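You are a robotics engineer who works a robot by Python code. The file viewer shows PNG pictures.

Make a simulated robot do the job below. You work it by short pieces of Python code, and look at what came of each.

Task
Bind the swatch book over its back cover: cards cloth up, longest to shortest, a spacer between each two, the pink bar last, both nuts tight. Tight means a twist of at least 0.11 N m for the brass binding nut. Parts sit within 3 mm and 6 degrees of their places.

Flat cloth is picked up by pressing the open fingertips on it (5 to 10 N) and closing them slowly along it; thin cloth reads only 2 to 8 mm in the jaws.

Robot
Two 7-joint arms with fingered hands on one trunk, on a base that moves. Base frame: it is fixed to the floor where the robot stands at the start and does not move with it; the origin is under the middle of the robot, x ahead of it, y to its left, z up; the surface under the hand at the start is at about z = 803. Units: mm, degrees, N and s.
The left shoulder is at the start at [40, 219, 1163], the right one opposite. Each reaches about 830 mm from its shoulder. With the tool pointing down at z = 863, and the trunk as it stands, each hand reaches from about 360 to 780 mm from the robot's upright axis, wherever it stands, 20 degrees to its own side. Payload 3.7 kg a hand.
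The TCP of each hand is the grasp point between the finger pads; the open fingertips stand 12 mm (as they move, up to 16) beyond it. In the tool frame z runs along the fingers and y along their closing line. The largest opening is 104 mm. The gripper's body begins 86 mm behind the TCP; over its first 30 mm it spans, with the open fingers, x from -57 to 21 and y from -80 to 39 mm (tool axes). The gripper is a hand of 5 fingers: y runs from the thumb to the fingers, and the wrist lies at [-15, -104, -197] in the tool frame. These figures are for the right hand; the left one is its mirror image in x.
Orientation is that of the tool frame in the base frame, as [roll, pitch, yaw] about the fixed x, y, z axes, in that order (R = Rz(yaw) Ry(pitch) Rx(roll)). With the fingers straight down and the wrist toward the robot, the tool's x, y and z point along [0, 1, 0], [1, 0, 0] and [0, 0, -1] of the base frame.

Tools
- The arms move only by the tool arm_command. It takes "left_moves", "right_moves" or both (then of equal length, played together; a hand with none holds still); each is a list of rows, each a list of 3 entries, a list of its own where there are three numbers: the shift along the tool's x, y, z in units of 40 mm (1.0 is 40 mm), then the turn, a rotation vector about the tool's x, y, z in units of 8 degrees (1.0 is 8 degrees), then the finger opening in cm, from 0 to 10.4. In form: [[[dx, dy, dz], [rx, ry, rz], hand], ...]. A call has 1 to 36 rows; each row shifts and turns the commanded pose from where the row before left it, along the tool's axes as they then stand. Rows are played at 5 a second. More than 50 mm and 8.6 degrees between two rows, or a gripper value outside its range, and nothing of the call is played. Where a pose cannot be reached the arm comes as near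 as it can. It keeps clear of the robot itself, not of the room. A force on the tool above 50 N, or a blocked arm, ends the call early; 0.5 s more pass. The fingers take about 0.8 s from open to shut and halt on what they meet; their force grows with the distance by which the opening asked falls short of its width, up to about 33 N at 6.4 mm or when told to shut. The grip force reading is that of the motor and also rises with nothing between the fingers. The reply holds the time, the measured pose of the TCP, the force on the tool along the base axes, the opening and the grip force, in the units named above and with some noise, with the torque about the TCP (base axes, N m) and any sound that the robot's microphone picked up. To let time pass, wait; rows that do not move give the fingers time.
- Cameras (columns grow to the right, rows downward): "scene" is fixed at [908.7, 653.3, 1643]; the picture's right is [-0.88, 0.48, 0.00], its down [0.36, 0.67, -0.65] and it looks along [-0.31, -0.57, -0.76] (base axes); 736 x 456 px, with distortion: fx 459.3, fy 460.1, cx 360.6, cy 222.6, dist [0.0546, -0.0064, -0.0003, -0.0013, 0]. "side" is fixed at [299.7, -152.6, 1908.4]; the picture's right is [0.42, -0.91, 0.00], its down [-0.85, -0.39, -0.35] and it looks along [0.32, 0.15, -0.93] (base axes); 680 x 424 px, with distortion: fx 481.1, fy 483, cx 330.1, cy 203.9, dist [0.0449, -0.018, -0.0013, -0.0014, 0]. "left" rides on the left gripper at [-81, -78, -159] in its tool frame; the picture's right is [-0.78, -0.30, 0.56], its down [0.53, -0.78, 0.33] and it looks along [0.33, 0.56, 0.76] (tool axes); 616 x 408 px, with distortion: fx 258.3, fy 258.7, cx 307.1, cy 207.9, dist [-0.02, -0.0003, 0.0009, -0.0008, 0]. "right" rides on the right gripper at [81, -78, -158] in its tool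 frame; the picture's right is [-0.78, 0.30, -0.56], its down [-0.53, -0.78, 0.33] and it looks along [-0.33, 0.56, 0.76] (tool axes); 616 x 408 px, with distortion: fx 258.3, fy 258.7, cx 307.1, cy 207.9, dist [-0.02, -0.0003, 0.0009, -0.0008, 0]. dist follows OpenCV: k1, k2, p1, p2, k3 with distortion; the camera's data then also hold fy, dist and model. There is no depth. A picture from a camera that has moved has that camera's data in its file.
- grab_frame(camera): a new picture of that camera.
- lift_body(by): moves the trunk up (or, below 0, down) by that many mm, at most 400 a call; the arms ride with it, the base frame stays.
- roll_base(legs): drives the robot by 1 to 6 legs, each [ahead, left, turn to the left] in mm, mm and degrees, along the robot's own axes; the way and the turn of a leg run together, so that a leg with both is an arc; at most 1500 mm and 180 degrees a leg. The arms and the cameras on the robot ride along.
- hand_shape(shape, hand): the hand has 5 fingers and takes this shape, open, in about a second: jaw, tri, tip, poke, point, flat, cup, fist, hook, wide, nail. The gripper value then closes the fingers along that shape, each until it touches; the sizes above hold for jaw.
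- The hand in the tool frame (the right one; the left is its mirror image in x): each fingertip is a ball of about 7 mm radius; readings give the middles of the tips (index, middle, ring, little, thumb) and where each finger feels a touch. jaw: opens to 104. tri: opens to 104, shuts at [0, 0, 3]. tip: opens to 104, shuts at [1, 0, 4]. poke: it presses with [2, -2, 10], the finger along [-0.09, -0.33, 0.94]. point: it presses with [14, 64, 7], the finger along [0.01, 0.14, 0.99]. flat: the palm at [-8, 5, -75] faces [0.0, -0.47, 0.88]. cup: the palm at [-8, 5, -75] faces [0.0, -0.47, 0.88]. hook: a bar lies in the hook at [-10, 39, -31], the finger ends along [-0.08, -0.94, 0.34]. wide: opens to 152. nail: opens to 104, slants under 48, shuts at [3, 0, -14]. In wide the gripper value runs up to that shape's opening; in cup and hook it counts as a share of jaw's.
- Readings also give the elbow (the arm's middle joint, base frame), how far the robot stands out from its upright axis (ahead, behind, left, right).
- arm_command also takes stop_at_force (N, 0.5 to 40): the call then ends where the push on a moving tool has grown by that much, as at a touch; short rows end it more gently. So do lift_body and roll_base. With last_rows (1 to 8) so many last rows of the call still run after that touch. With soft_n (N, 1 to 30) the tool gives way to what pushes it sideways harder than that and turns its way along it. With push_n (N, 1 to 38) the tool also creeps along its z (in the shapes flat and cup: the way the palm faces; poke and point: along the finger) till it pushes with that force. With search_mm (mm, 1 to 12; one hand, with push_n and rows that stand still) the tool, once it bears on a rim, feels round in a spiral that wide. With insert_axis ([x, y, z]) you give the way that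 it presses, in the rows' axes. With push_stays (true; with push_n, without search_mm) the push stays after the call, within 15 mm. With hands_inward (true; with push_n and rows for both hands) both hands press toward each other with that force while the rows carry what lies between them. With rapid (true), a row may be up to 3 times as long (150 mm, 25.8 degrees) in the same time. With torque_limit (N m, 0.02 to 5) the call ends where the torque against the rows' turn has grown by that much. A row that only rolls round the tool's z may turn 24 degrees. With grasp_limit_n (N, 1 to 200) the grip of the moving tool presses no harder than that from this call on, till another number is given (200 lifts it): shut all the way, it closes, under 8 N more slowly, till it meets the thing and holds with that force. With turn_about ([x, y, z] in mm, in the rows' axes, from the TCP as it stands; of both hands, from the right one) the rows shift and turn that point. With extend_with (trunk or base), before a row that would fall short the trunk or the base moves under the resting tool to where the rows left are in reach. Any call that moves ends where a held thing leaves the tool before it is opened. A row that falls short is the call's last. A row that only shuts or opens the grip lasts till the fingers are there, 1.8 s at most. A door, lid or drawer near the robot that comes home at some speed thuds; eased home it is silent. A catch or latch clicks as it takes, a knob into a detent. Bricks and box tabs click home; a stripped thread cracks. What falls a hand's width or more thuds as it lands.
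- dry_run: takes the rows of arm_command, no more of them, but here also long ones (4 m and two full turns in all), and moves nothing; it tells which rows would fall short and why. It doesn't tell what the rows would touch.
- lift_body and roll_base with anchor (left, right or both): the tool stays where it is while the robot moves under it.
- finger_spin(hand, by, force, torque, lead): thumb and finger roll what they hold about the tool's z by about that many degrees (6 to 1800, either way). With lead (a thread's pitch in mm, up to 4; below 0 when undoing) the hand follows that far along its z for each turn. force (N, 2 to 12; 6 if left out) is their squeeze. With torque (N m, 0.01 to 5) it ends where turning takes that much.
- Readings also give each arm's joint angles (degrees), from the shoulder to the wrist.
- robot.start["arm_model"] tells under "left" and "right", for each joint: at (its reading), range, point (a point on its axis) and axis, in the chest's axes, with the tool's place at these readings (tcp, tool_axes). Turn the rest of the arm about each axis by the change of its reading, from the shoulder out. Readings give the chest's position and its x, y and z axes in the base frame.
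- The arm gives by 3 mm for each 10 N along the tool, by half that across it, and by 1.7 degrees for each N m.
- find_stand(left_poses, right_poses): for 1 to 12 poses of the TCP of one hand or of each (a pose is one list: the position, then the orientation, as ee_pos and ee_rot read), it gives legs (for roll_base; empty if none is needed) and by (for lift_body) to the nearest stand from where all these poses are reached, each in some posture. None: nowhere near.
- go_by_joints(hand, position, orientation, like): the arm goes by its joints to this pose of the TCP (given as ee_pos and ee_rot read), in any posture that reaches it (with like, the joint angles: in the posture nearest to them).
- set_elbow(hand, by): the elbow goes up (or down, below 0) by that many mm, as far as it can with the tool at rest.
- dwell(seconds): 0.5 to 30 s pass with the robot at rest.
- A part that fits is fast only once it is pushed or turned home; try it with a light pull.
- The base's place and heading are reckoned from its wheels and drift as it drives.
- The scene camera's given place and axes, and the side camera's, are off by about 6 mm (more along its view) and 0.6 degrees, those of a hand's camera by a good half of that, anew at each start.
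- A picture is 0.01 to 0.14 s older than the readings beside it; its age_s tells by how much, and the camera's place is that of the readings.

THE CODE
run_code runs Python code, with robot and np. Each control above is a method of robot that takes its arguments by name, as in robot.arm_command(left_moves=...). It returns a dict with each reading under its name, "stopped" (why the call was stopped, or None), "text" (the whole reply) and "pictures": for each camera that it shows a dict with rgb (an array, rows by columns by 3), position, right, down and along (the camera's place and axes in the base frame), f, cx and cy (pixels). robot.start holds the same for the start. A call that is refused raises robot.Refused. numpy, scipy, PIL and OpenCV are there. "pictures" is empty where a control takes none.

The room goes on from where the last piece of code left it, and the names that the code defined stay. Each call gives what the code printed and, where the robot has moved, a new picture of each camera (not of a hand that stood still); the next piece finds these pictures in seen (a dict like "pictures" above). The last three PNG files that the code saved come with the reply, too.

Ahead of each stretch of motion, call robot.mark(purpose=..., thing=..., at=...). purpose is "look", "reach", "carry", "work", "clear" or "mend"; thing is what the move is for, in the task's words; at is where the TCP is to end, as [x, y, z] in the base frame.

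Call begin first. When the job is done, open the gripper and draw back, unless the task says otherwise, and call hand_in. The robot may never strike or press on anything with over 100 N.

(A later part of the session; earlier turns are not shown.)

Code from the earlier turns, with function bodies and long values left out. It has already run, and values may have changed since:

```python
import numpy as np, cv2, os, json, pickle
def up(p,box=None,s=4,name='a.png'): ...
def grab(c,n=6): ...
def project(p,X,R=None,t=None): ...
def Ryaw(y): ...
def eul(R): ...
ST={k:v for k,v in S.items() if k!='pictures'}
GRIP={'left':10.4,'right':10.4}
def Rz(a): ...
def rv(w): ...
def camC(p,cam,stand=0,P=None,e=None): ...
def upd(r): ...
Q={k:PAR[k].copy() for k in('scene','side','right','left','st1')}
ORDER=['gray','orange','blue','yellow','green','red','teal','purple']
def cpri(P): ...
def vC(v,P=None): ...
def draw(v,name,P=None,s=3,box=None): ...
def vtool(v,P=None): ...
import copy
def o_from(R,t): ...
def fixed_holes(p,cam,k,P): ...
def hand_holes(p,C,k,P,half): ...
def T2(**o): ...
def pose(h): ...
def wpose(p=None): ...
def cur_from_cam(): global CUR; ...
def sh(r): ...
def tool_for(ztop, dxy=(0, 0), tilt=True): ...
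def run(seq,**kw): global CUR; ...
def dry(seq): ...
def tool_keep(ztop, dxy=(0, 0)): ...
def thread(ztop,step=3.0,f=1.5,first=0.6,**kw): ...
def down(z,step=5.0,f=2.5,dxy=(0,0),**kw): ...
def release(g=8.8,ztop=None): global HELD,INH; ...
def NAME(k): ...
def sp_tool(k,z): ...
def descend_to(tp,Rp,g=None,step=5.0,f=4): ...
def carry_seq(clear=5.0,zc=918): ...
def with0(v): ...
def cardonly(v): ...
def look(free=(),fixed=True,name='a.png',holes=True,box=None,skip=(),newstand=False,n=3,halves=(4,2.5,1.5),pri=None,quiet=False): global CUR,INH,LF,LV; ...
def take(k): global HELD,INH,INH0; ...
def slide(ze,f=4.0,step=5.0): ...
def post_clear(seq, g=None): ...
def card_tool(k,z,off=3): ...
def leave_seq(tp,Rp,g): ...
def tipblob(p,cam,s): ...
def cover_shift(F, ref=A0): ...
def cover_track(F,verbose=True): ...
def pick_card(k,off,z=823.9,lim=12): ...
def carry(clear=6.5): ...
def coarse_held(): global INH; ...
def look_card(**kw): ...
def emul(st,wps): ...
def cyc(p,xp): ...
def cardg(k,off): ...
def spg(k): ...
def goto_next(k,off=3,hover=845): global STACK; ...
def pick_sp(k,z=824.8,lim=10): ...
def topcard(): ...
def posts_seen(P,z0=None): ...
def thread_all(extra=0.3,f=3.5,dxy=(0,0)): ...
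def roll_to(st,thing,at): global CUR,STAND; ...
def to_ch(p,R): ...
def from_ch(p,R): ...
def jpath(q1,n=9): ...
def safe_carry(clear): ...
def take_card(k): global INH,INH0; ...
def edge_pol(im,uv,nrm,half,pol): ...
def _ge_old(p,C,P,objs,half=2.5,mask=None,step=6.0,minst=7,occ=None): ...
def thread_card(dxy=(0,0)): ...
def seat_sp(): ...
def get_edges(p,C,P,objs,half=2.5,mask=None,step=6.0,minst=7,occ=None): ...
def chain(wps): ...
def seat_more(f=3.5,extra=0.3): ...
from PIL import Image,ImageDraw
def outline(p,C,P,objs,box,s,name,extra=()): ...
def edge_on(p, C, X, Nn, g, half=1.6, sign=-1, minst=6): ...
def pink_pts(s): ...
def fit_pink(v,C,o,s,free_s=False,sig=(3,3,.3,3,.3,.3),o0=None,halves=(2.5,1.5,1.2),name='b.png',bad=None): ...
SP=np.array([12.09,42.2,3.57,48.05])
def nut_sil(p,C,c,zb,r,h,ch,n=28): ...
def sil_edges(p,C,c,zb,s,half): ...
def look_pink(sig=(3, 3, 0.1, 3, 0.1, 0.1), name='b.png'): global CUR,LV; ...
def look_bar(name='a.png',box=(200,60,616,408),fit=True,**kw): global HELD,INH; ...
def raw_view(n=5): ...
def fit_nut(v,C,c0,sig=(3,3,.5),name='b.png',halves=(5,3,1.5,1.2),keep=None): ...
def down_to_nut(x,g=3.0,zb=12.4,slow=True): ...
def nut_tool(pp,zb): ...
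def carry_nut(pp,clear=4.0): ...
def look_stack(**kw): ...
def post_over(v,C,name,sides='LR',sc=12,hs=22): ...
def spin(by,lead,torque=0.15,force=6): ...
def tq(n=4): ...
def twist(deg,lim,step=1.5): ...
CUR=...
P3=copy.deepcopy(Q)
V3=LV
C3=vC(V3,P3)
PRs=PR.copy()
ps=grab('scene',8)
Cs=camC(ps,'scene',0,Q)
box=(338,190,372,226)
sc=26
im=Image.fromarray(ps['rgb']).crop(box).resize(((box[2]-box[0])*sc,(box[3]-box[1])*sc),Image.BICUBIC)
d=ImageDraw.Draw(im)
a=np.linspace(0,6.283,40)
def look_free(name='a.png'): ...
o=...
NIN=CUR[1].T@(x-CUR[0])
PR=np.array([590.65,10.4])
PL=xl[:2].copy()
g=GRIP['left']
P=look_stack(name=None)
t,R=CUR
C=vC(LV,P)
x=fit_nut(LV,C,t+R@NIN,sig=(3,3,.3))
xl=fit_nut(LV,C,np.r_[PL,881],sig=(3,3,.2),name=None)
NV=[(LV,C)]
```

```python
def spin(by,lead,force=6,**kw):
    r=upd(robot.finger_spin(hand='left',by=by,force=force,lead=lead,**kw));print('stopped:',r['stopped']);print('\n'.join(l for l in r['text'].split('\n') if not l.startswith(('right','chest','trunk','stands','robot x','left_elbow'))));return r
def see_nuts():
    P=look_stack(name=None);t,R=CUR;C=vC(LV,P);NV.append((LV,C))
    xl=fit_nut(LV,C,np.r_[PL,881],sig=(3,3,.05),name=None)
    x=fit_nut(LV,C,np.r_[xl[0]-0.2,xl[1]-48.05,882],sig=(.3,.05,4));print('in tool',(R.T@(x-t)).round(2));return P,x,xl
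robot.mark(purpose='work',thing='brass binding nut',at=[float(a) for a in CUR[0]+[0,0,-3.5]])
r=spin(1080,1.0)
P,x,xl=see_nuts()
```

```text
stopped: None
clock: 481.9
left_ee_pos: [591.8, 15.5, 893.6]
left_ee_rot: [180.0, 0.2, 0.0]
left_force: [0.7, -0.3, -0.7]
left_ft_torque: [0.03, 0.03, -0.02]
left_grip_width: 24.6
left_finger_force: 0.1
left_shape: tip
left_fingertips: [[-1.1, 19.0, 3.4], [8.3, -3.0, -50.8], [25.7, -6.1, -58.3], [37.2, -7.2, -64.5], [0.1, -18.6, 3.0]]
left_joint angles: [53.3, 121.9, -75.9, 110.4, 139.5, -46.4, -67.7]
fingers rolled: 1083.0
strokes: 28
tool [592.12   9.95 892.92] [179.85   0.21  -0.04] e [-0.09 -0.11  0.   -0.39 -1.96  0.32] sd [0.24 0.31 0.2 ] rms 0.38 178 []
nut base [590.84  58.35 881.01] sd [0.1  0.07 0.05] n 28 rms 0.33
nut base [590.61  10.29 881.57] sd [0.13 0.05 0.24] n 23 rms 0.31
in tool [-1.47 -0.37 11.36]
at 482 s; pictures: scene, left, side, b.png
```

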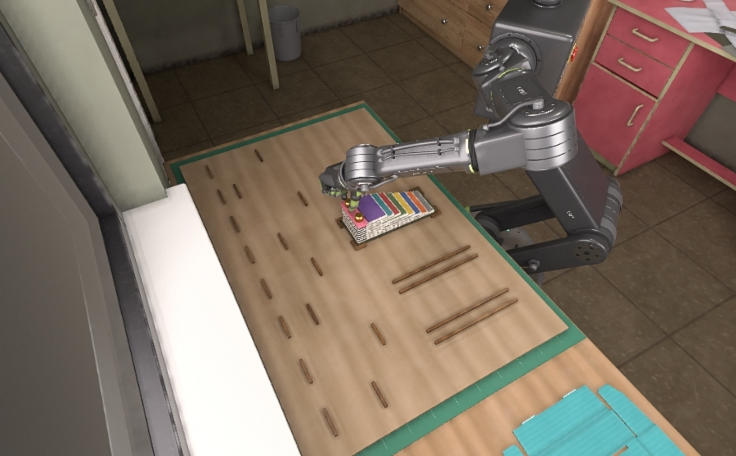

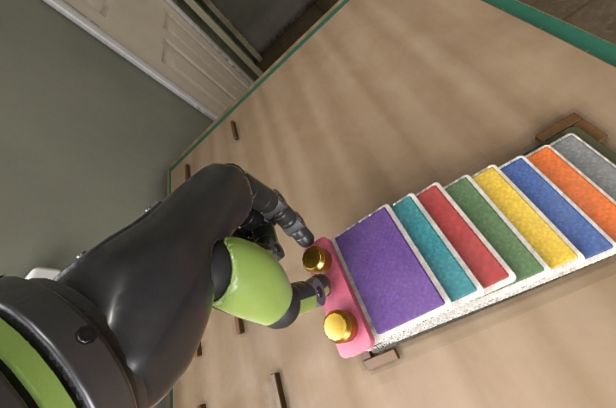

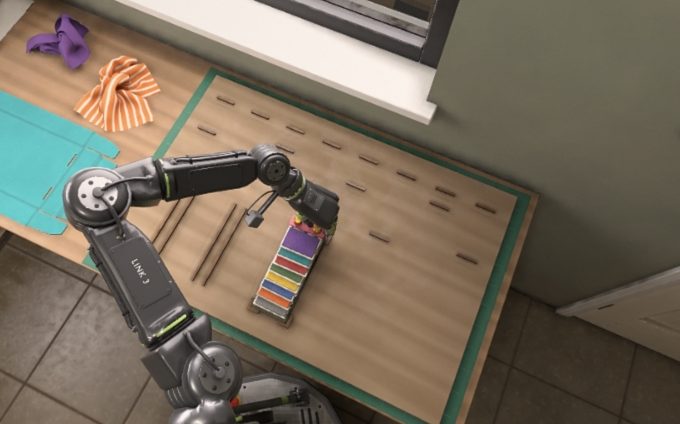

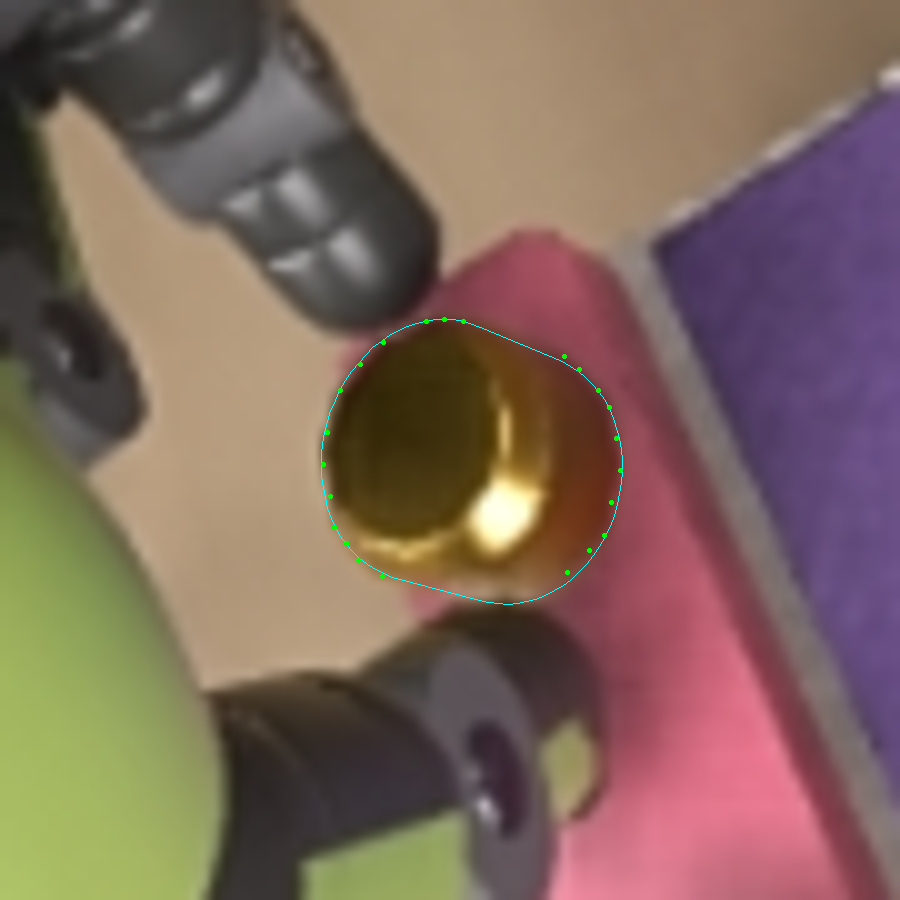

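```python
r=spin(420,0.3,force=8)
P,x,xl=see_nuts()
```

```text
stopped: None
clock: 506.6
left_ee_pos: [591.8, 15.4, 893.7]
left_ee_rot: [180.0, 0.2, 0.0]
left_force: [0.4, -0.9, 0.1]
left_mean force: [0.49, 0.52, 0.12]
left_ft_torque: [0.0, 0.0, 0.01]
left_grip_width: 25.1
left_finger_force: 0.0
left_shape: tip
left_fingertips: [[-1.1, 18.0, 4.1], [8.1, -3.1, -48.6], [24.9, -5.5, -56.9], [35.9, -6.4, -64.3], [1.6, -19.7, 3.8]]
left_joint angles: [53.3, 121.9, -75.9, 110.4, 139.5, -46.4, -67.7]
fingers rolled: 418.0
strokes: 11
tool [592.18   9.3  892.82] [179.83   0.22  -0.04] e [-0.11 -0.1   0.01 -0.32 -2.55  0.2 ] sd [0.23 0.31 0.2 ] rms 0.39 178 []
nut base [590.77  58.31 881.01] sd [0.1  0.07 0.05] n 28 rms 0.27
nut base [590.6   10.25 880.92] sd [0.13 0.05 0.25] n 22 rms 0.3
in tool [-1.53 -0.98 11.9 ]
at 507 s; pictures: scene, side, b.png
```

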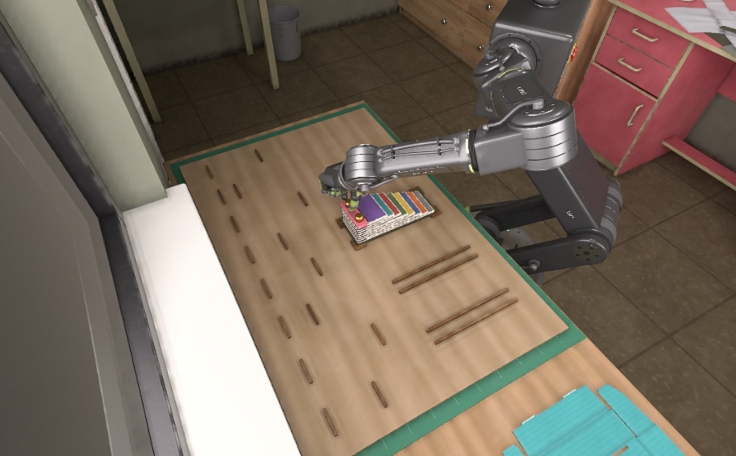

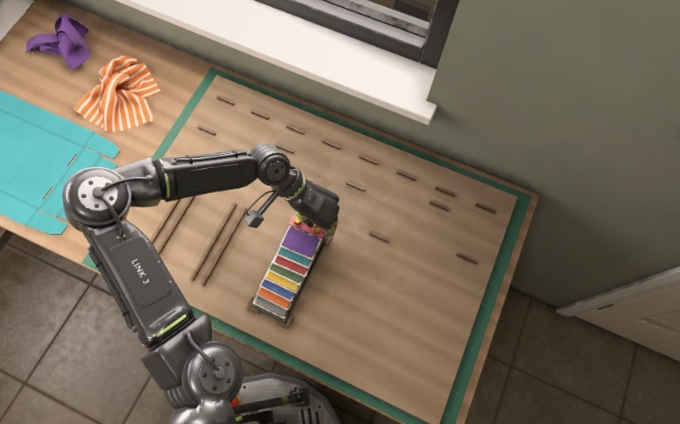

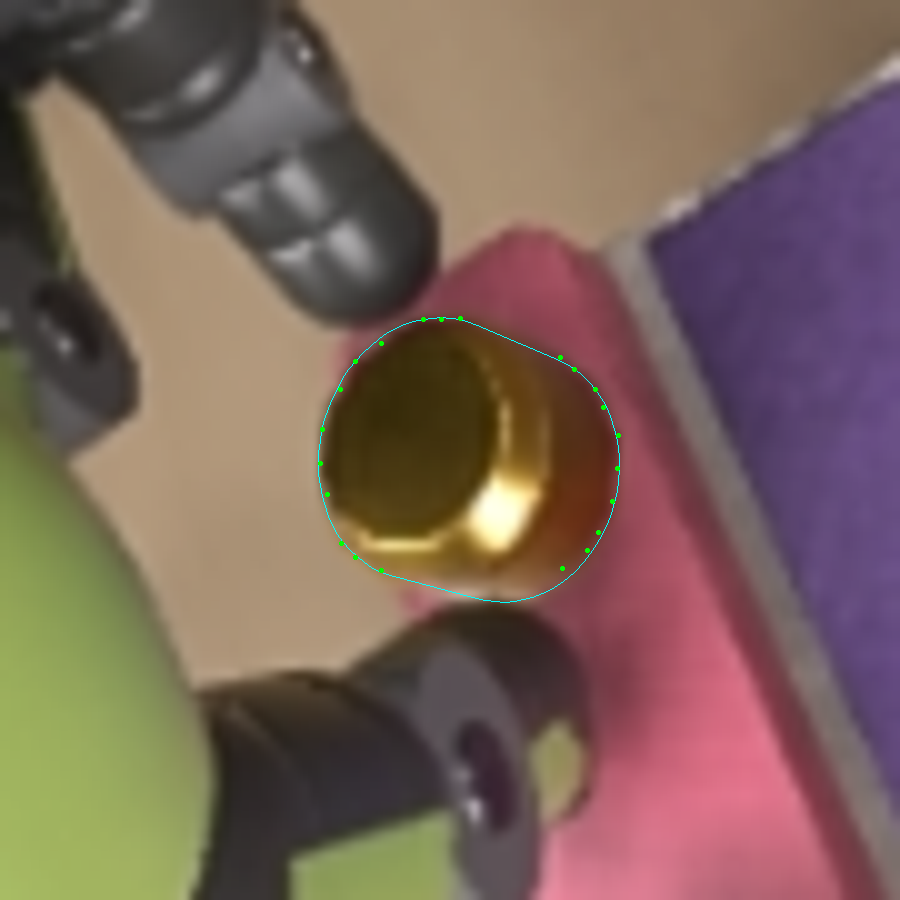

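```python
t,R=CUR;Rt=rv(np.array([-3.0,0,0]))@Ryaw(0);print(eul(Rt),Rt@[0,-15,4])
ax=x[:2].copy()
tp=np.r_[ax+[0.7,0],892.3]-np.r_[(Rt@[0,-0.4,3.5])[:2],0]
r=run([(tp,Rt,2.4),(tp,Rt,0.0)],grasp_limit_n=16)
T0=tq(2)
```

```text
[177.   0.   0.] [ 0.         14.7700992  -4.77955748]
t 508.3 stopped: None | read [591.5, 16.2, 891.8] [177.2, 0.0, 0.0] F [1.6, 1.1, 0.9] T [0.02, -0.01, 0.05] w 13.6 gf 15.4 q [56.5, 122.5, -79.2, 110.2, 141.9, -46.0, -71.3]
   {'left_fingertips': [[-1.9, 10.8, 3.5], [8.7, -3.5, -52.8], [24.8, -6.7, -61.0], [35.9, -7.5, -66.8], [0.0, -11.4, 1.9]], 'left_touch': [[-2.1, 9.8, 2.4], None, None, None, [-0.5, -8.4, 2.1]]}
Tz [ 0.03 -0.02] T [-0.03   0.     0.005] F [1.77 0.71 0.11] clock 509.3 w 13.7 gf 16.1 [[-1.9, 9.9, 3.1], None, None, None, [-0.7, -8.8, 0.7]]
at 509 s; pictures: scene, left, side
```

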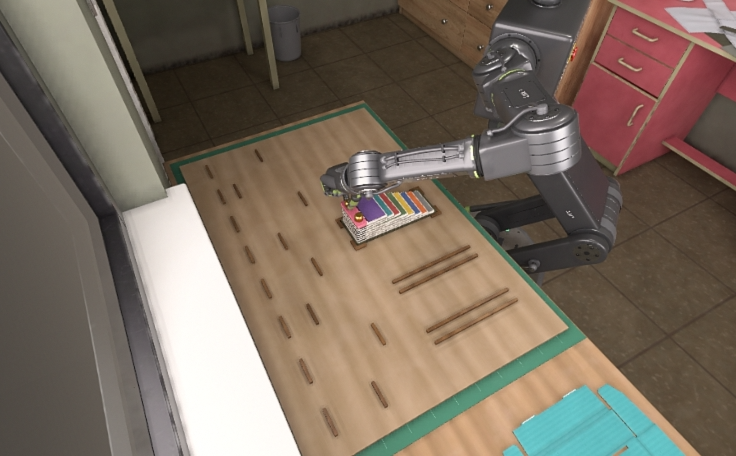

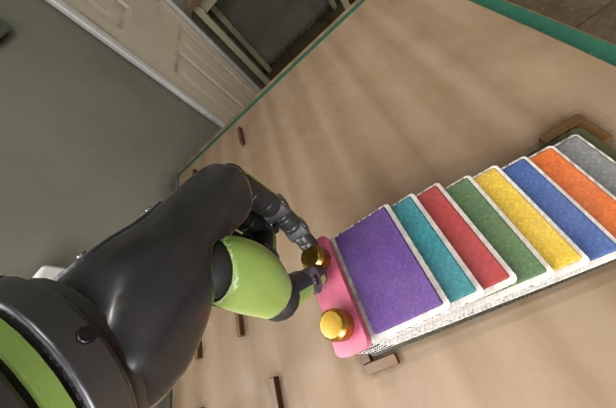

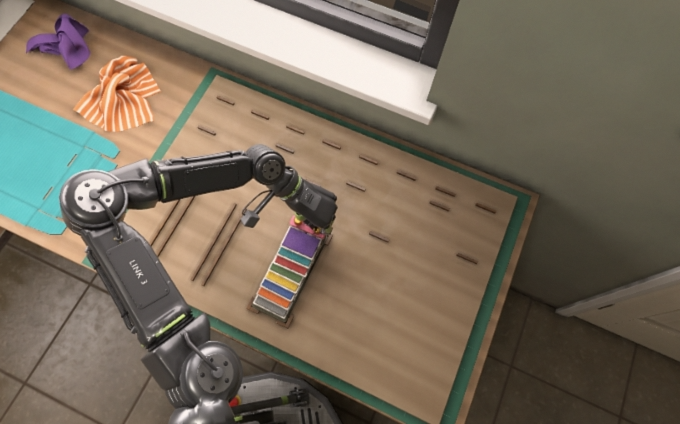

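```python
AXIS=ax.copy()
def twist(deg,lim,step=1.5):
    t,R=CUR;n=int(round(deg/step));c=np.r_[AXIS,t[2]];seq=[(c+Rz(-step*(i+1))@(t-c),Rz(-step*(i+1))@R,0.0) for i in range(n)]
    return run(seq,torque_limit=lim)
for i in range(3):
    r=twist(6,0.2,step=2)
    Tz=r['left_ft_torque'][2];tips=r['left_fingertips']
    if r['stopped'] or Tz>0.13 or tips[4][2]<0.3 or tips[0][2]<0.8: break
T1=tq(3)
```

```text
t 510.5 stopped: None | read [591.6, 16.5, 892.0] [177.1, 0.1, -6.0] F [3.1, 1.3, 0.5] T [0.0, 0.01, 0.04] w 13.6 gf 15.8 q [57.9, 120.5, -79.0, 107.6, 142.2, -51.3, -75.8]
   {'left_fingertips': [[-1.9, 12.2, 3.1], [8.2, -1.9, -58.5], [25.1, -3.9, -65.4], [35.7, -5.0, -70.9], [-1.0, -11.3, 2.4]], 'left_touch': [[-2.9, 10.2, 3.1], None, None, None, [-1.4, -8.5, 1.5]]}
t 511.3 stopped: None | read [591.5, 16.1, 891.8] [176.9, 0.0, -12.1] F [2.3, 0.1, 1.7] T [0.02, 0.02, 0.05] w 13.6 gf 15.6 q [58.8, 118.2, -78.6, 104.7, 142.3, -56.6, -80.3]
   {'left_fingertips': [[-1.9, 12.2, 3.1], [8.0, -2.0, -58.9], [25.1, -3.9, -65.4], [35.7, -5.0, -70.9], [-2.8, -11.5, 2.5]], 'left_touch': [[-2.2, 10.0, 3.1], None, None, None, [-2.8, -10.0, 2.0]]}
t 512.2 stopped: None | read [591.1, 16.1, 891.9] [177.0, 0.2, -18.1] F [3.3, 0.1, 0.2] T [-0.01, 0.0, 0.07] w 13.4 gf 15.6 q [59.4, 116.1, -78.0, 102.2, 142.0, -61.7, -84.4]
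   {'left_fingertips': [[-1.0, 12.2, 2.4], [8.0, -2.0, -58.9], [25.1, -3.9, -65.4], [35.7, -5.0, -70.9], [-4.4, -11.1, 2.6]], 'left_touch': [[-0.5, 10.3, 3.0], None, None, None, [-2.3, -9.9, 2.5]]}
Tz [0.09 0.06 0.13] T [-0.013 -0.04   0.093] F [2.56 0.11 0.01] clock 513.8 w 12.6 gf 16.2 [[-4.3, 9.6, 3.0], None, None, None, [-2.0, -8.8, 1.5]]
at 514 s; pictures: scene, left, side
```

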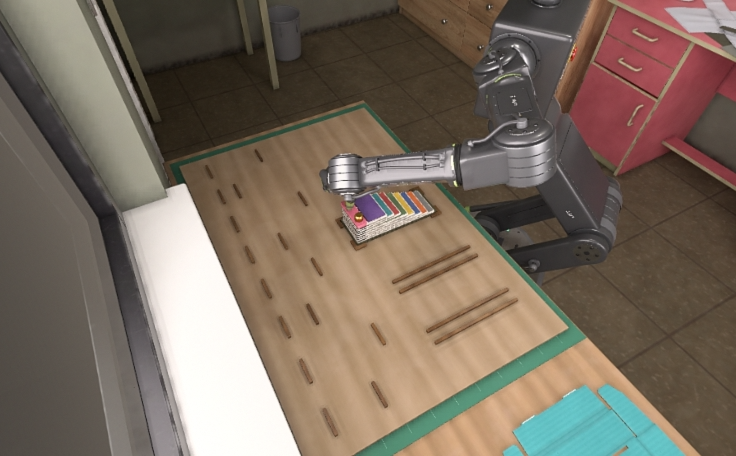

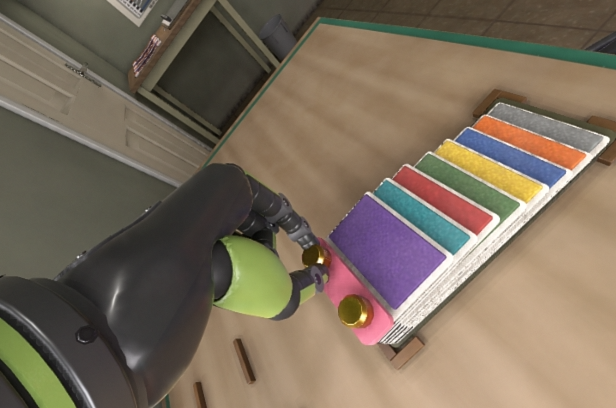

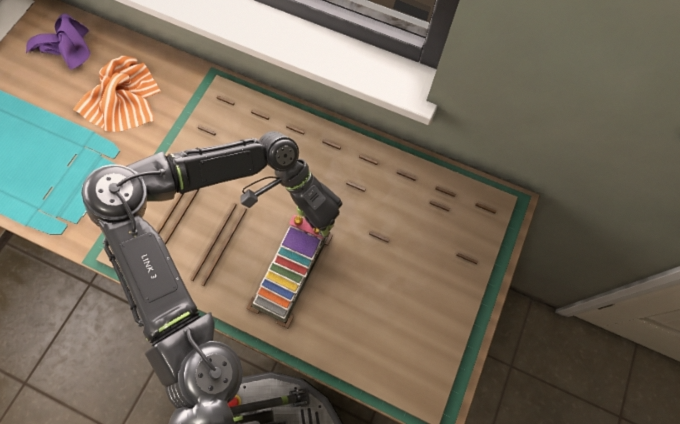

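```python
v,P=raw_view();t,R=vtool(v,P);xl=fit_nut(v,vC(v,P),np.r_[PL,881],sig=(3,3,.05),name=None)
x=fit_nut(v,vC(v,P),np.r_[xl[:2]-[0.2,48.05],881],sig=(2,2,.05),halves=(3,2,1.5));print(t.round(2),'in tool',(R.T@(x+[0,0,8]-t)).round(2),'via other nut',(R.T@(np.r_[xl[:2]-[0.2,48.05],889]-t)).round(2),CUR[0]);print(ST['left_fingertips'])
```

```text
nut base [590.81  60.36 880.99] sd [0.09 0.08 0.05] n 28 rms 0.33
nut base [590.54  12.57 881.  ] sd [0.13 0.18 0.05] n 15 rms 0.41
[592.92  12.25 890.52] in tool [-2.35  0.34  1.55] via other nut [-2.21  0.57  1.55] [591.20134205   9.82731052 892.3       ]
[[-2.8, 12.2, 3.6], [8.0, -2.0, -58.9], [25.1, -3.9, -65.4], [35.7, -5.0, -70.9], [-2.3, -10.9, 1.6]]
at 514 s; pictures: b.png
```

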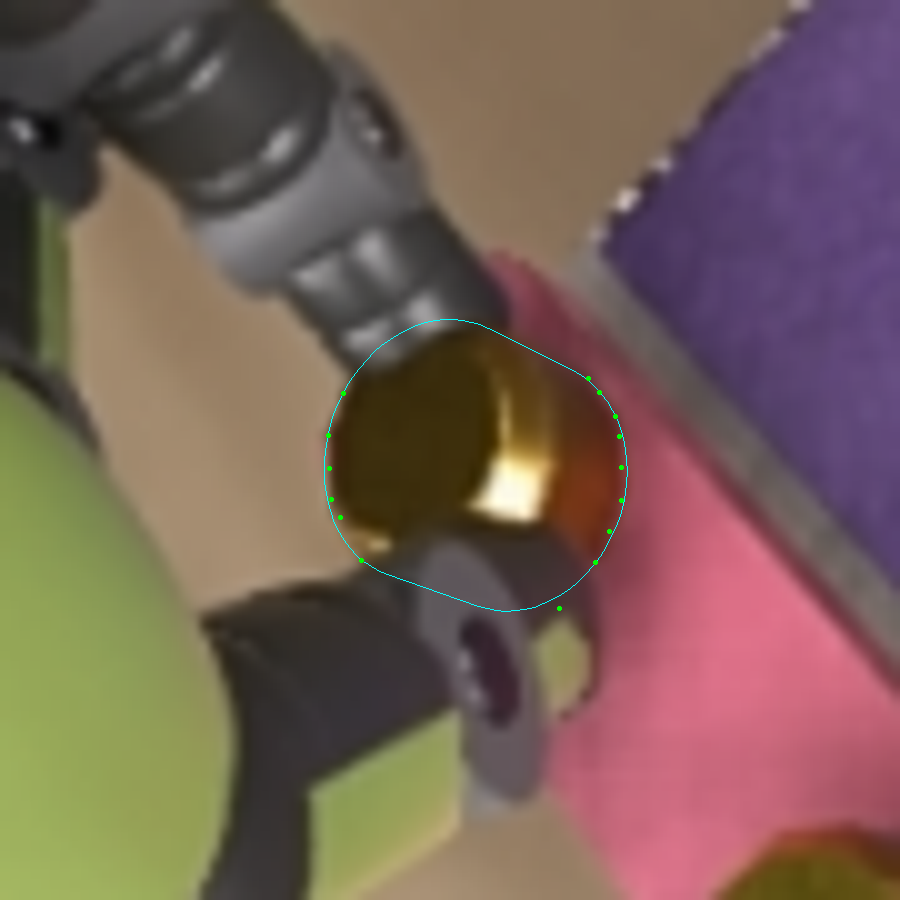

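```python
for i in range(3):
    r=twist(6,0.2,step=2)
    T1=tq(2);Tz=(2*T1[2]+r['left_ft_torque'][2])/3;tips=ST['left_fingertips'];print('   mean',round(Tz,3),tips[0],tips[4])
    if r['stopped'] or Tz>0.14 or tips[4][2]<0.0 or tips[0][2]<0.8 or ST['left_grip_width']<11: break
```

```text
t 515.2 stopped: None | read [591.0, 15.1, 890.7] [176.8, 0.3, -23.9] F [2.4, -0.8, 0.7] T [0.0, 0.0, 0.17] w 12.9 gf 15.9 q [59.8, 114.0, -77.2, 99.8, 141.8, -66.4, -88.2]
   {'left_fingertips': [[-3.6, 12.1, 4.3], [8.0, -2.0, -58.9], [25.1, -3.9, -65.4], [35.7, -5.0, -70.9], [-1.3, -11.8, 2.0]], 'left_touch': [[-4.3, 10.3, 2.5], None, None, None, [-2.1, -8.6, 1.2]]}
Tz [0.14 0.13] T [-0.005  0.     0.135] F [ 1.84 -0.72 -0.09] clock 516.2 w 12.9 gf 16.1 [[-4.5, 9.5, 3.2], None, None, None, [-2.0, -9.6, 2.3]]
   mean 0.147 [-3.6, 12.1, 4.3] [-1.3, -11.8, 2.0]
at 516 s; pictures: scene, left, side
```

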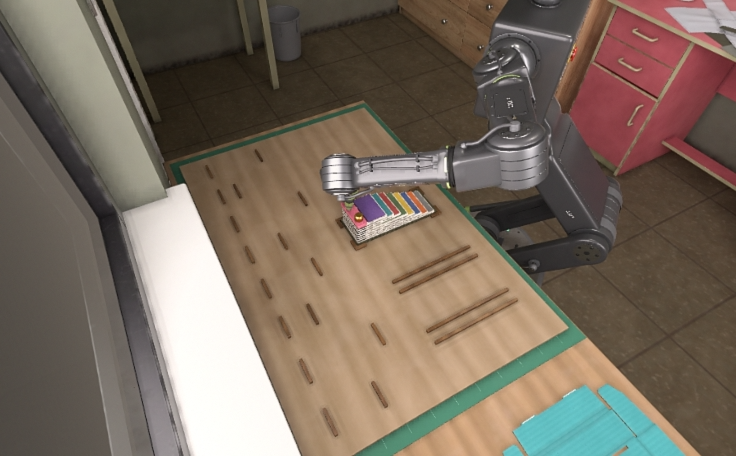

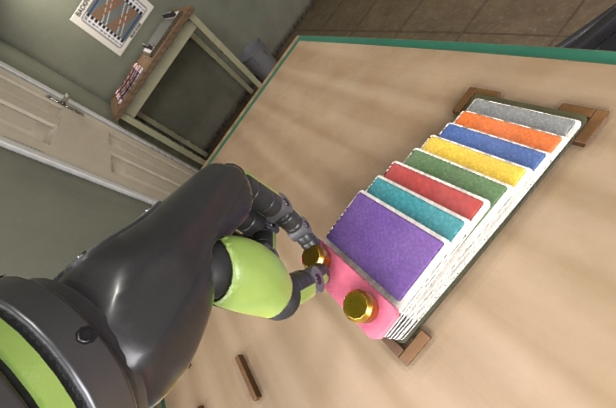

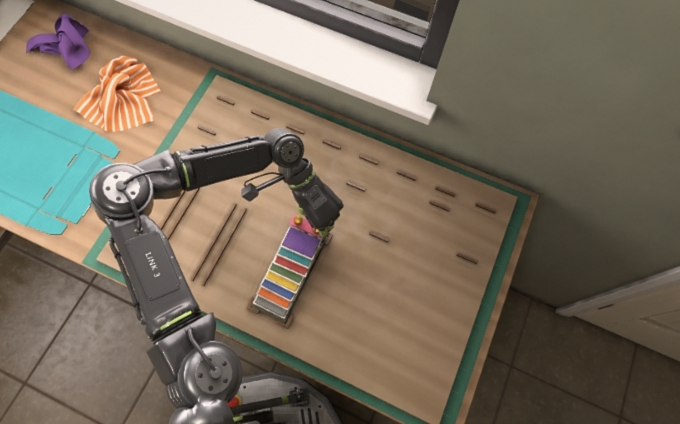

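```python
r=twist(3,0.2,step=1.5)
T1=tq(4);print(ST['left_fingertips'][0],ST['left_fingertips'][4],[k for k in r if 'sound' in k])
```

```text
t 517.2 stopped: None | read [591.1, 15.2, 890.4] [177.2, 0.3, -26.9] F [1.9, -0.3, 0.0] T [0.02, -0.01, 0.15] w 12.9 gf 16.2 q [59.7, 112.9, -76.6, 98.8, 141.1, -68.8, -89.9]
   {'left_fingertips': [[-3.6, 12.1, 4.3], [8.0, -2.0, -58.9], [25.1, -3.9, -65.4], [35.7, -5.0, -70.9], [-3.0, -11.8, 2.4]], 'left_touch': [[-3.8, 9.6, 3.3], None, None, None, [-2.3, -9.4, 2.2]]}
Tz [0.17 0.16 0.12 0.16] T [-0.012 -0.028  0.152] F [ 2.62 -1.36  0.1 ] clock 519.2 w 13.2 gf 16.2 [[-3.7, 10.3, 3.3], None, None, None, [-3.1, -8.4, 2.0]]
[-3.7, 11.9, 2.9] [-3.0, -11.8, 2.4] []
at 519 s; pictures: scene, left, side
```

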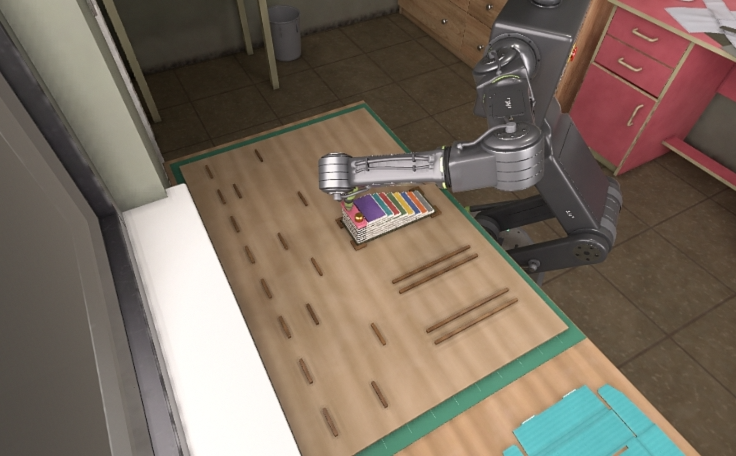

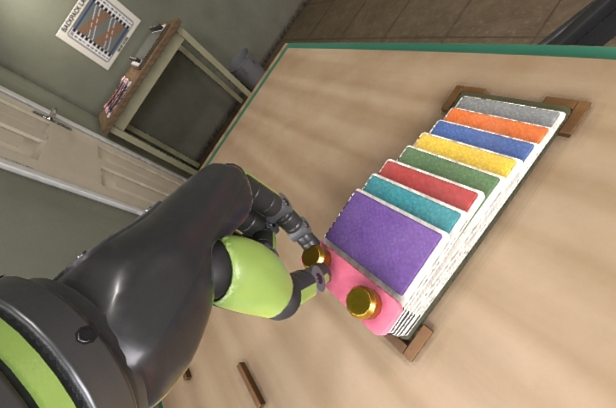

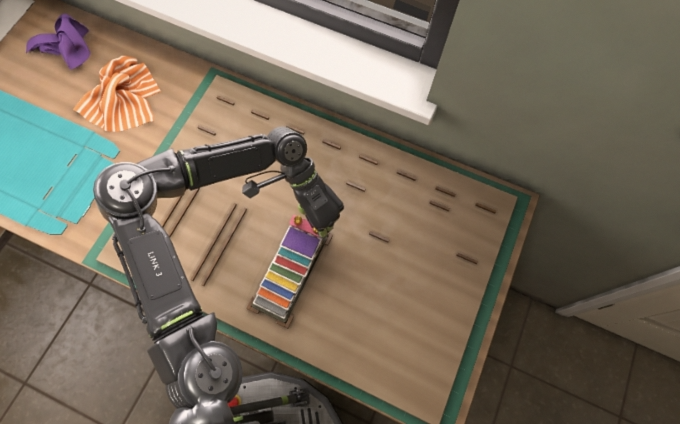

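```python
t,R=CUR
robot.mark(purpose='clear',thing='brass binding nut',at=[float(a) for a in t+[0,0,18]])
r=run([(t,R,2.8)]);print(r['left_ft_torque'])
Rl=lambda y:Rz(y)@Rt
tp=np.r_[PL+[0.7,-0.6],895.5]
robot.mark(purpose='reach',thing='brass binding nut',at=[float(tp[0]),float(tp[1]),892.0])
seq=[(t+[0,0,8],R,2.8),(t+[0,2,17],Rl(-24),2.8),(np.r_[t[0],t[1]+16,911],Rl(-16),2.8),(np.r_[tp[0],t[1]+33,911],Rl(-8),2.8),(np.r_[tp[0],tp[1]-2,909.5],Rl(0),2.8),(np.r_[tp[:2],906],Rl(0),2.8)]
r=run(seq+[(np.r_[tp[:2],901],Rl(0),2.8),(tp,Rl(0),2.8)])
P=look_stack(name='a.png');t,R=CUR;C=vC(LV,P)
xl=fit_nut(LV,C,np.r_[PL,881],sig=(3,3,.05));print('in tool',(R.T@(xl+[0,0,8]-t)).round(2))
```

```text
t 520.5 stopped: None | read [590.6, 14.6, 892.2] [177.3, 0.1, -27.2] F [-1.0, 0.1, 2.4] T [0.04, -0.01, 0.01] w 28.8 gf 0.1 q [59.7, 112.8, -76.4, 98.8, 140.9, -69.0, -89.8]
   {'left_mean force': [0.46, -0.53, 1.12], 'left_fingertips': [[-0.8, 21.6, 3.6], [7.8, -4.5, -48.1], [24.7, -7.0, -55.7], [36.2, -8.4, -62.4], [1.0, -25.1, 2.7]], 'left_touch': [None, None, None, None, [-2.3, -28.1, 12.1]]}
[0.04, -0.01, 0.01]
t 523.1 stopped: None | read [590.2, 62.0, 895.7] [176.9, 0.2, -0.1] F [-0.4, 0.2, 0.2] T [-0.03, -0.01, -0.04] w 26.5 gf 0.1 q [61.9, 126.7, -84.6, 106.5, 144.1, -52.7, -78.2]
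   {'left_fingertips': [[-0.8, 21.6, 3.6], [8.3, -4.4, -47.4], [24.7, -7.0, -55.7], [36.2, -8.4, -62.4], [0.3, -22.1, 2.4]]}
tool [591.42  56.46 895.37] [177.32   0.12  -0.02] e [ 0.26 -0.16  0.18 -0.15 -4.48  1.29] sd [0.29 0.42 0.27] rms 0.67 179 []
nut base [590.81  57.23 880.99] sd [0.11 0.11 0.05] n 27 rms 0.35
in tool [-0.6  -1.07  6.33]
at 523 s; pictures: scene, left, side, a.png, b.png
```

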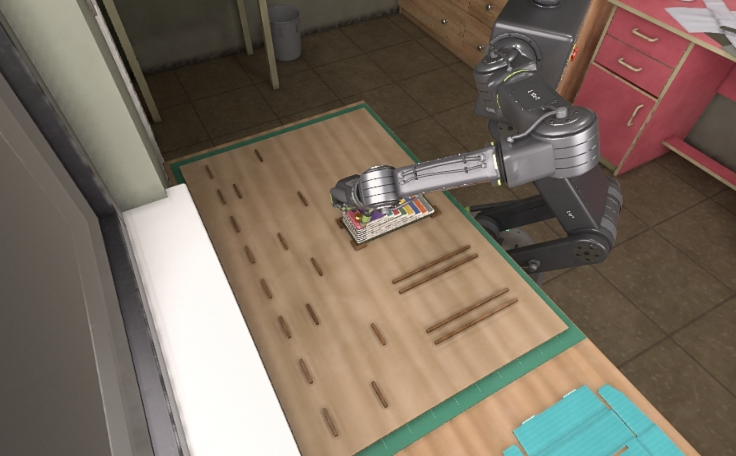

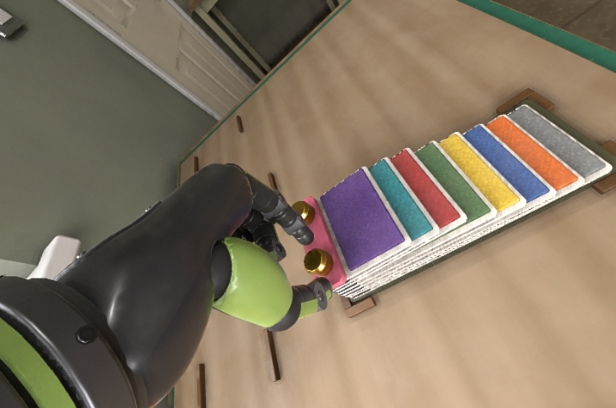

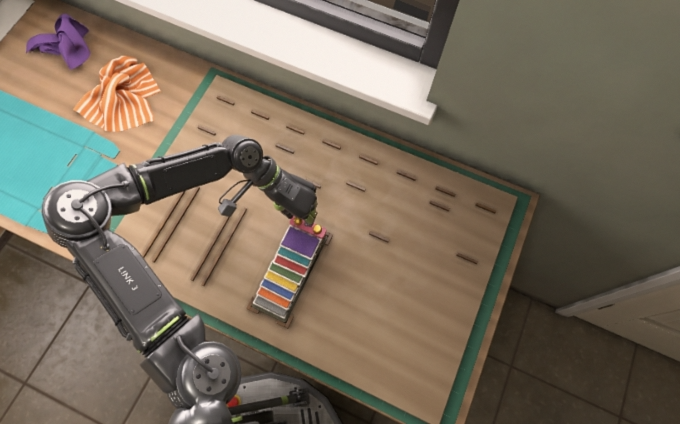

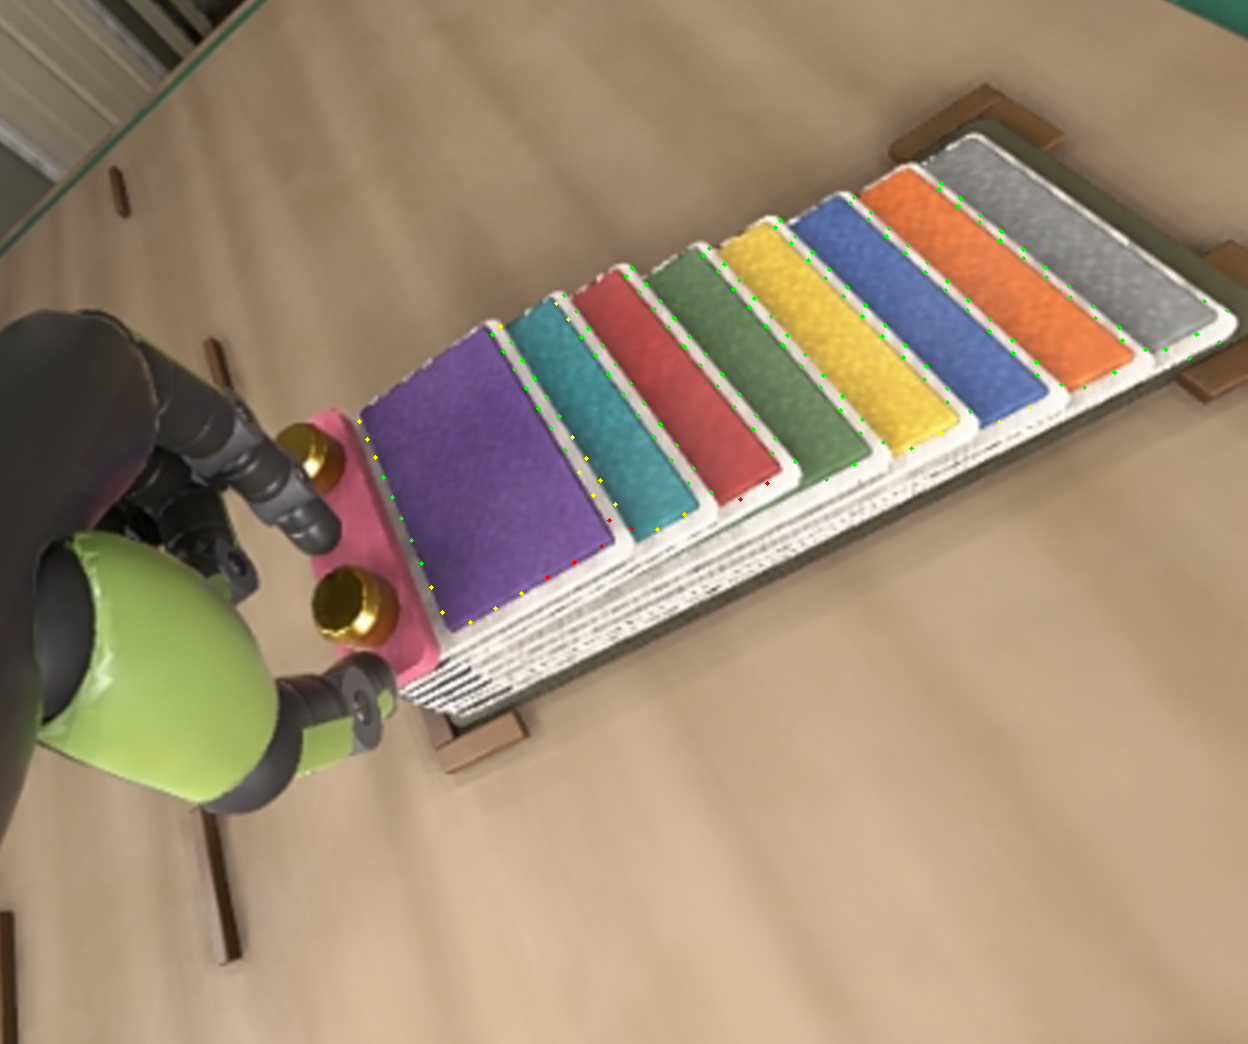

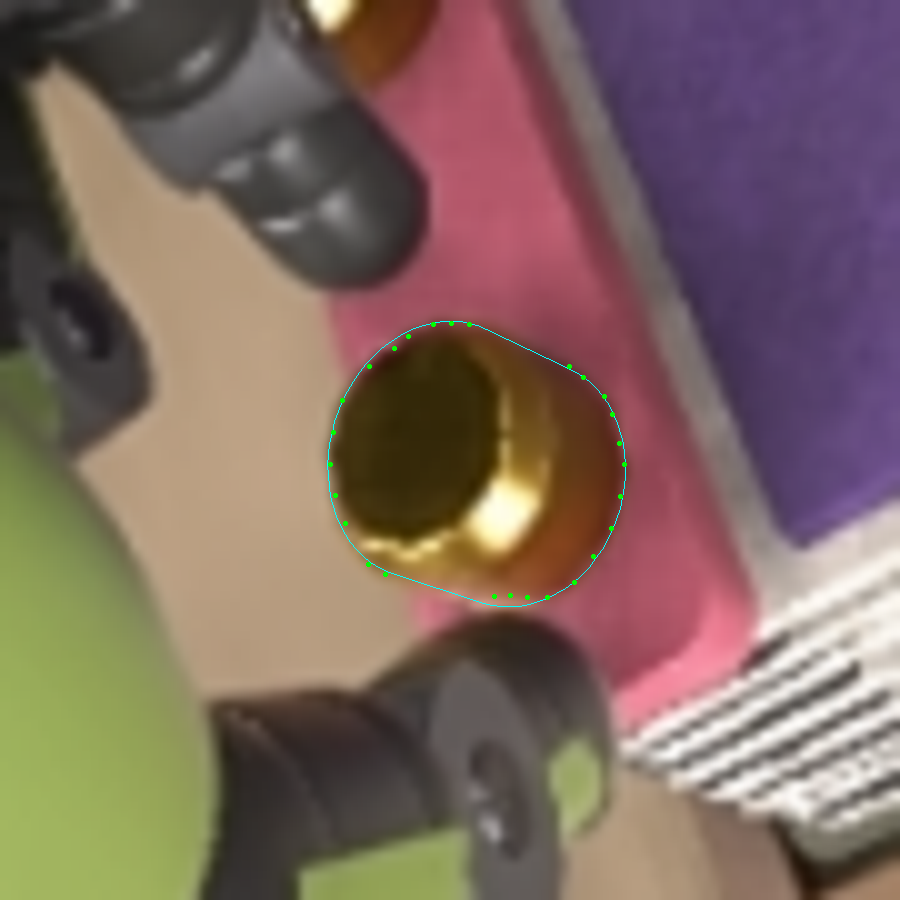

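```python
t,R=CUR;tp=t+[0.9,0.6,-3.5];AXIS=xl[:2].copy()
robot.mark(purpose='work',thing='brass binding nut',at=[float(a) for a in tp])
r=run([(tp+[0,0,1],R,2.6),(tp,R,2.4),(tp,R,0.0)],grasp_limit_n=16)
tc=r.get('left_touch');ok=tc and tc[0] and tc[4] and r['left_fingertips'][4][2]>0.5
if ok:
    r=twist(12,0.2,step=2)
    for i in range(3):
        T1=tq(2);Tz=(2*T1[2]+r['left_ft_torque'][2])/3;tips=ST['left_fingertips'];print('   mean',round(Tz,3),tips[0],tips[4])
        if r['stopped'] or Tz>0.145 or tips[4][2]<0.0 or tips[0][2]<0.8 or ST['left_grip_width']<11 or i==2: break
        r=twist(6 if Tz>0.07 else 10,0.2,step=2)
```

```text
t 524.7 stopped: None | read [590.9, 63.0, 891.7] [176.9, 0.2, -0.1] F [1.8, 0.8, 0.3] T [0.0, 0.01, 0.01] w 18.6 gf 8.2 q [62.0, 126.3, -85.1, 106.2, 144.0, -52.5, -78.5]
   {'left_fingertips': [[-0.9, 14.0, 3.1], [8.6, -3.9, -51.4], [25.8, -7.0, -60.5], [35.7, -7.6, -66.6], [0.3, -15.4, 2.2]], 'left_touch': [[-2.0, 8.8, 3.4], None, None, None, [-2.4, -11.7, 2.7]]}
t 526.4 stopped: None | read [590.5, 63.1, 892.0] [176.8, -0.3, -12.1] F [-0.3, 0.0, 0.7] T [0.01, 0.0, 0.02] w 13.8 gf 6.8 q [62.7, 122.6, -84.1, 101.5, 144.3, -61.5, -87.7]
   {'left_fingertips': [[-0.3, 13.9, 4.1], [7.1, -1.9, -59.2], [26.4, -4.1, -65.3], [37.0, -5.1, -70.0], [-1.2, -15.1, 2.6]], 'left_touch': [[-0.5, 8.6, 2.5], None, None, None, [-1.8, -10.5, 1.6]]}
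Tz [0.02 0.05] T [ 0.015 -0.01   0.035] F [-0.32  0.38  0.38] clock 527.4 w 15.7 gf 6.9 [[-1.0, 9.8, 2.8], None, None, None, [-1.3, -11.4, 3.7]]
   mean 0.03 [-1.2, 14.3, 3.8] [-1.2, -15.1, 2.6]
t 529.2 stopped: None | read [592.1, 62.4, 891.9] [177.3, -0.2, -22.1] F [1.7, -0.6, 0.4] T [0.03, 0.02, 0.11] w 14.3 gf 16.0 q [63.0, 119.0, -82.6, 97.9, 143.0, -69.2, -93.6]
   {'left_fingertips': [[-1.4, 12.9, 3.7], [7.1, -1.9, -59.2], [26.4, -4.1, -65.3], [37.0, -5.1, -70.0], [-1.5, -14.0, 3.3]], 'left_touch': [[-1.2, 9.4, 0.9], None, None, None, [-1.9, -9.4, 2.9]]}
Tz [0.12 0.15] T [ 0.06  -0.035  0.135] F [ 2.11  0.04 -0.32] clock 530.2 w 14.5 gf 16.0 [[-1.0, 9.9, 3.3], None, None, None, [-1.2, -9.8, 2.7]]
   mean 0.127 [-1.4, 12.9, 3.7] [-1.5, -13.6, 2.9]
t 531.2 stopped: None | read [590.7, 62.2, 891.3] [177.2, 0.1, -27.8] F [0.2, 0.3, 0.6] T [0.04, -0.04, 0.16] w 14.9 gf 16.0 q [63.1, 116.9, -81.7, 95.9, 142.1, -73.6, -96.9]
   {'left_fingertips': [[-1.4, 12.9, 3.7], [7.1, -1.9, -59.2], [26.4, -4.1, -65.3], [37.0, -5.1, -70.0], [-2.4, -13.6, 2.6]], 'left_touch': [[-1.1, 10.5, 3.3], None, None, None, [-0.6, -9.5, 3.6]]}
Tz [ 0.09 -0.04] T [0.015 0.    0.025] F [-2.68  2.48  0.17] clock 532.2 w 13.5 gf 16.3 [[0.5, 6.2, 2.2], None, None, None, [5.7, -11.2, 3.5]]
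   mean 0.07 [-1.5, 10.1, 3.6] [5.0, -14.0, 2.0]
at 532 s; pictures: scene, left, side
```

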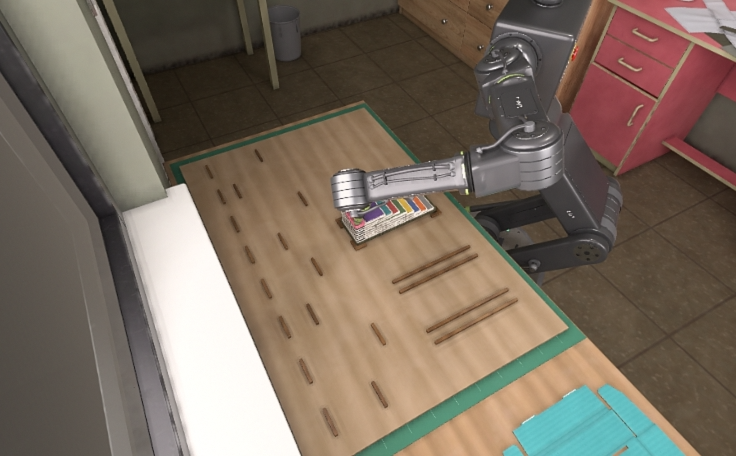

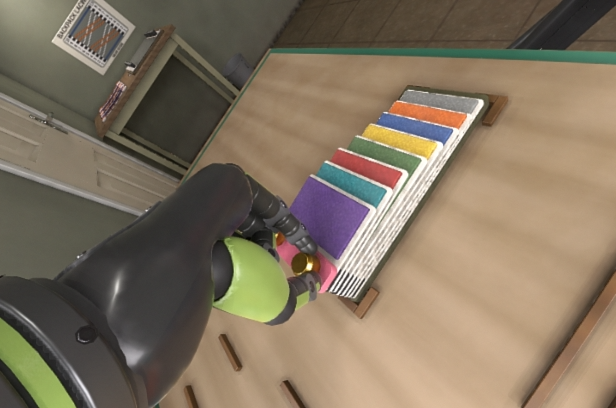

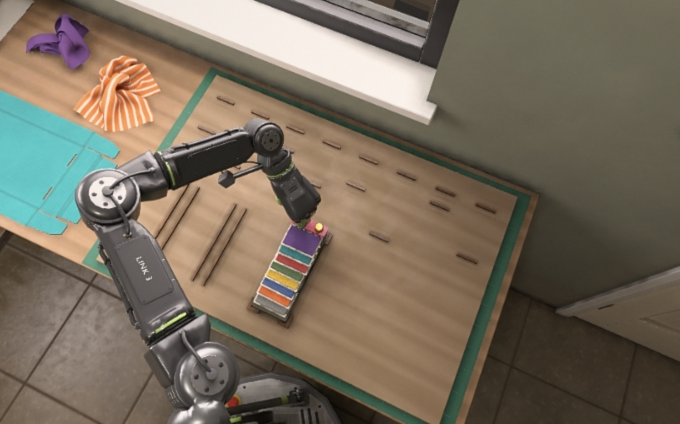

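```python
ps=grab('scene',6);pd=grab('side',6);pl=grab('left',6)
up(ps,(310,160,450,260),8,'a.png');up(pd,(235,205,345,335),9,'b.png');up(pl,(240,60,540,340),4,'c.png');print(ST['text'][:900])
```

```text
clock: 532.2
left_ee_pos: [587.4, 64.5, 893.1]
left_ee_rot: [177.1, 0.2, -28.1]
left_force: [-5.6, 3.7, 0.1]
left_mean force: [-5.85, 4.43, 0.05]
left_ft_torque: [0.05, -0.01, -0.04]
left_grip_width: 13.5
left_finger_force: 16.3
left_shape: tip
left_fingertips: [[-1.5, 10.1, 3.6], [7.1, -1.9, -59.2], [26.4, -4.1, -65.3], [37.0, -5.1, -70.0], [5.0, -14.0, 2.0]]
left_touch: [[0.5, 6.2, 2.2], -, -, -, [5.7, -11.2, 3.5]]
left_joint angles: [63.0, 117.2, -81.8, 96.0, 142.2, -74.1, -97.1]
left_elbow: [410.8, 295.0, 1167.8]
right_ee_pos: [128.6, -550.7, 1044.2]
right_ee_rot: [-180.0, 0.1, 35.0]
right_force: [1.1, -0.2, 0.8]
right_mean force: [-0.32, 0.04, -0.06]
right_ft_torque: [0.01, -0.01, 0.02]
right_grip_width: 103.6
right_finger_force: 0.1
right_shape: jaw
right_fingertips: [[5.8, 58.0, 2.4], [-11.7, 58.4, 3.7], [-27.7, 58.6, 0.0], [-43.1, 56.7, -19.2], [0.0, -58.6, 2.1]]
right_joint angl
at 532 s; pictures: a.png, b.png, c.png
```

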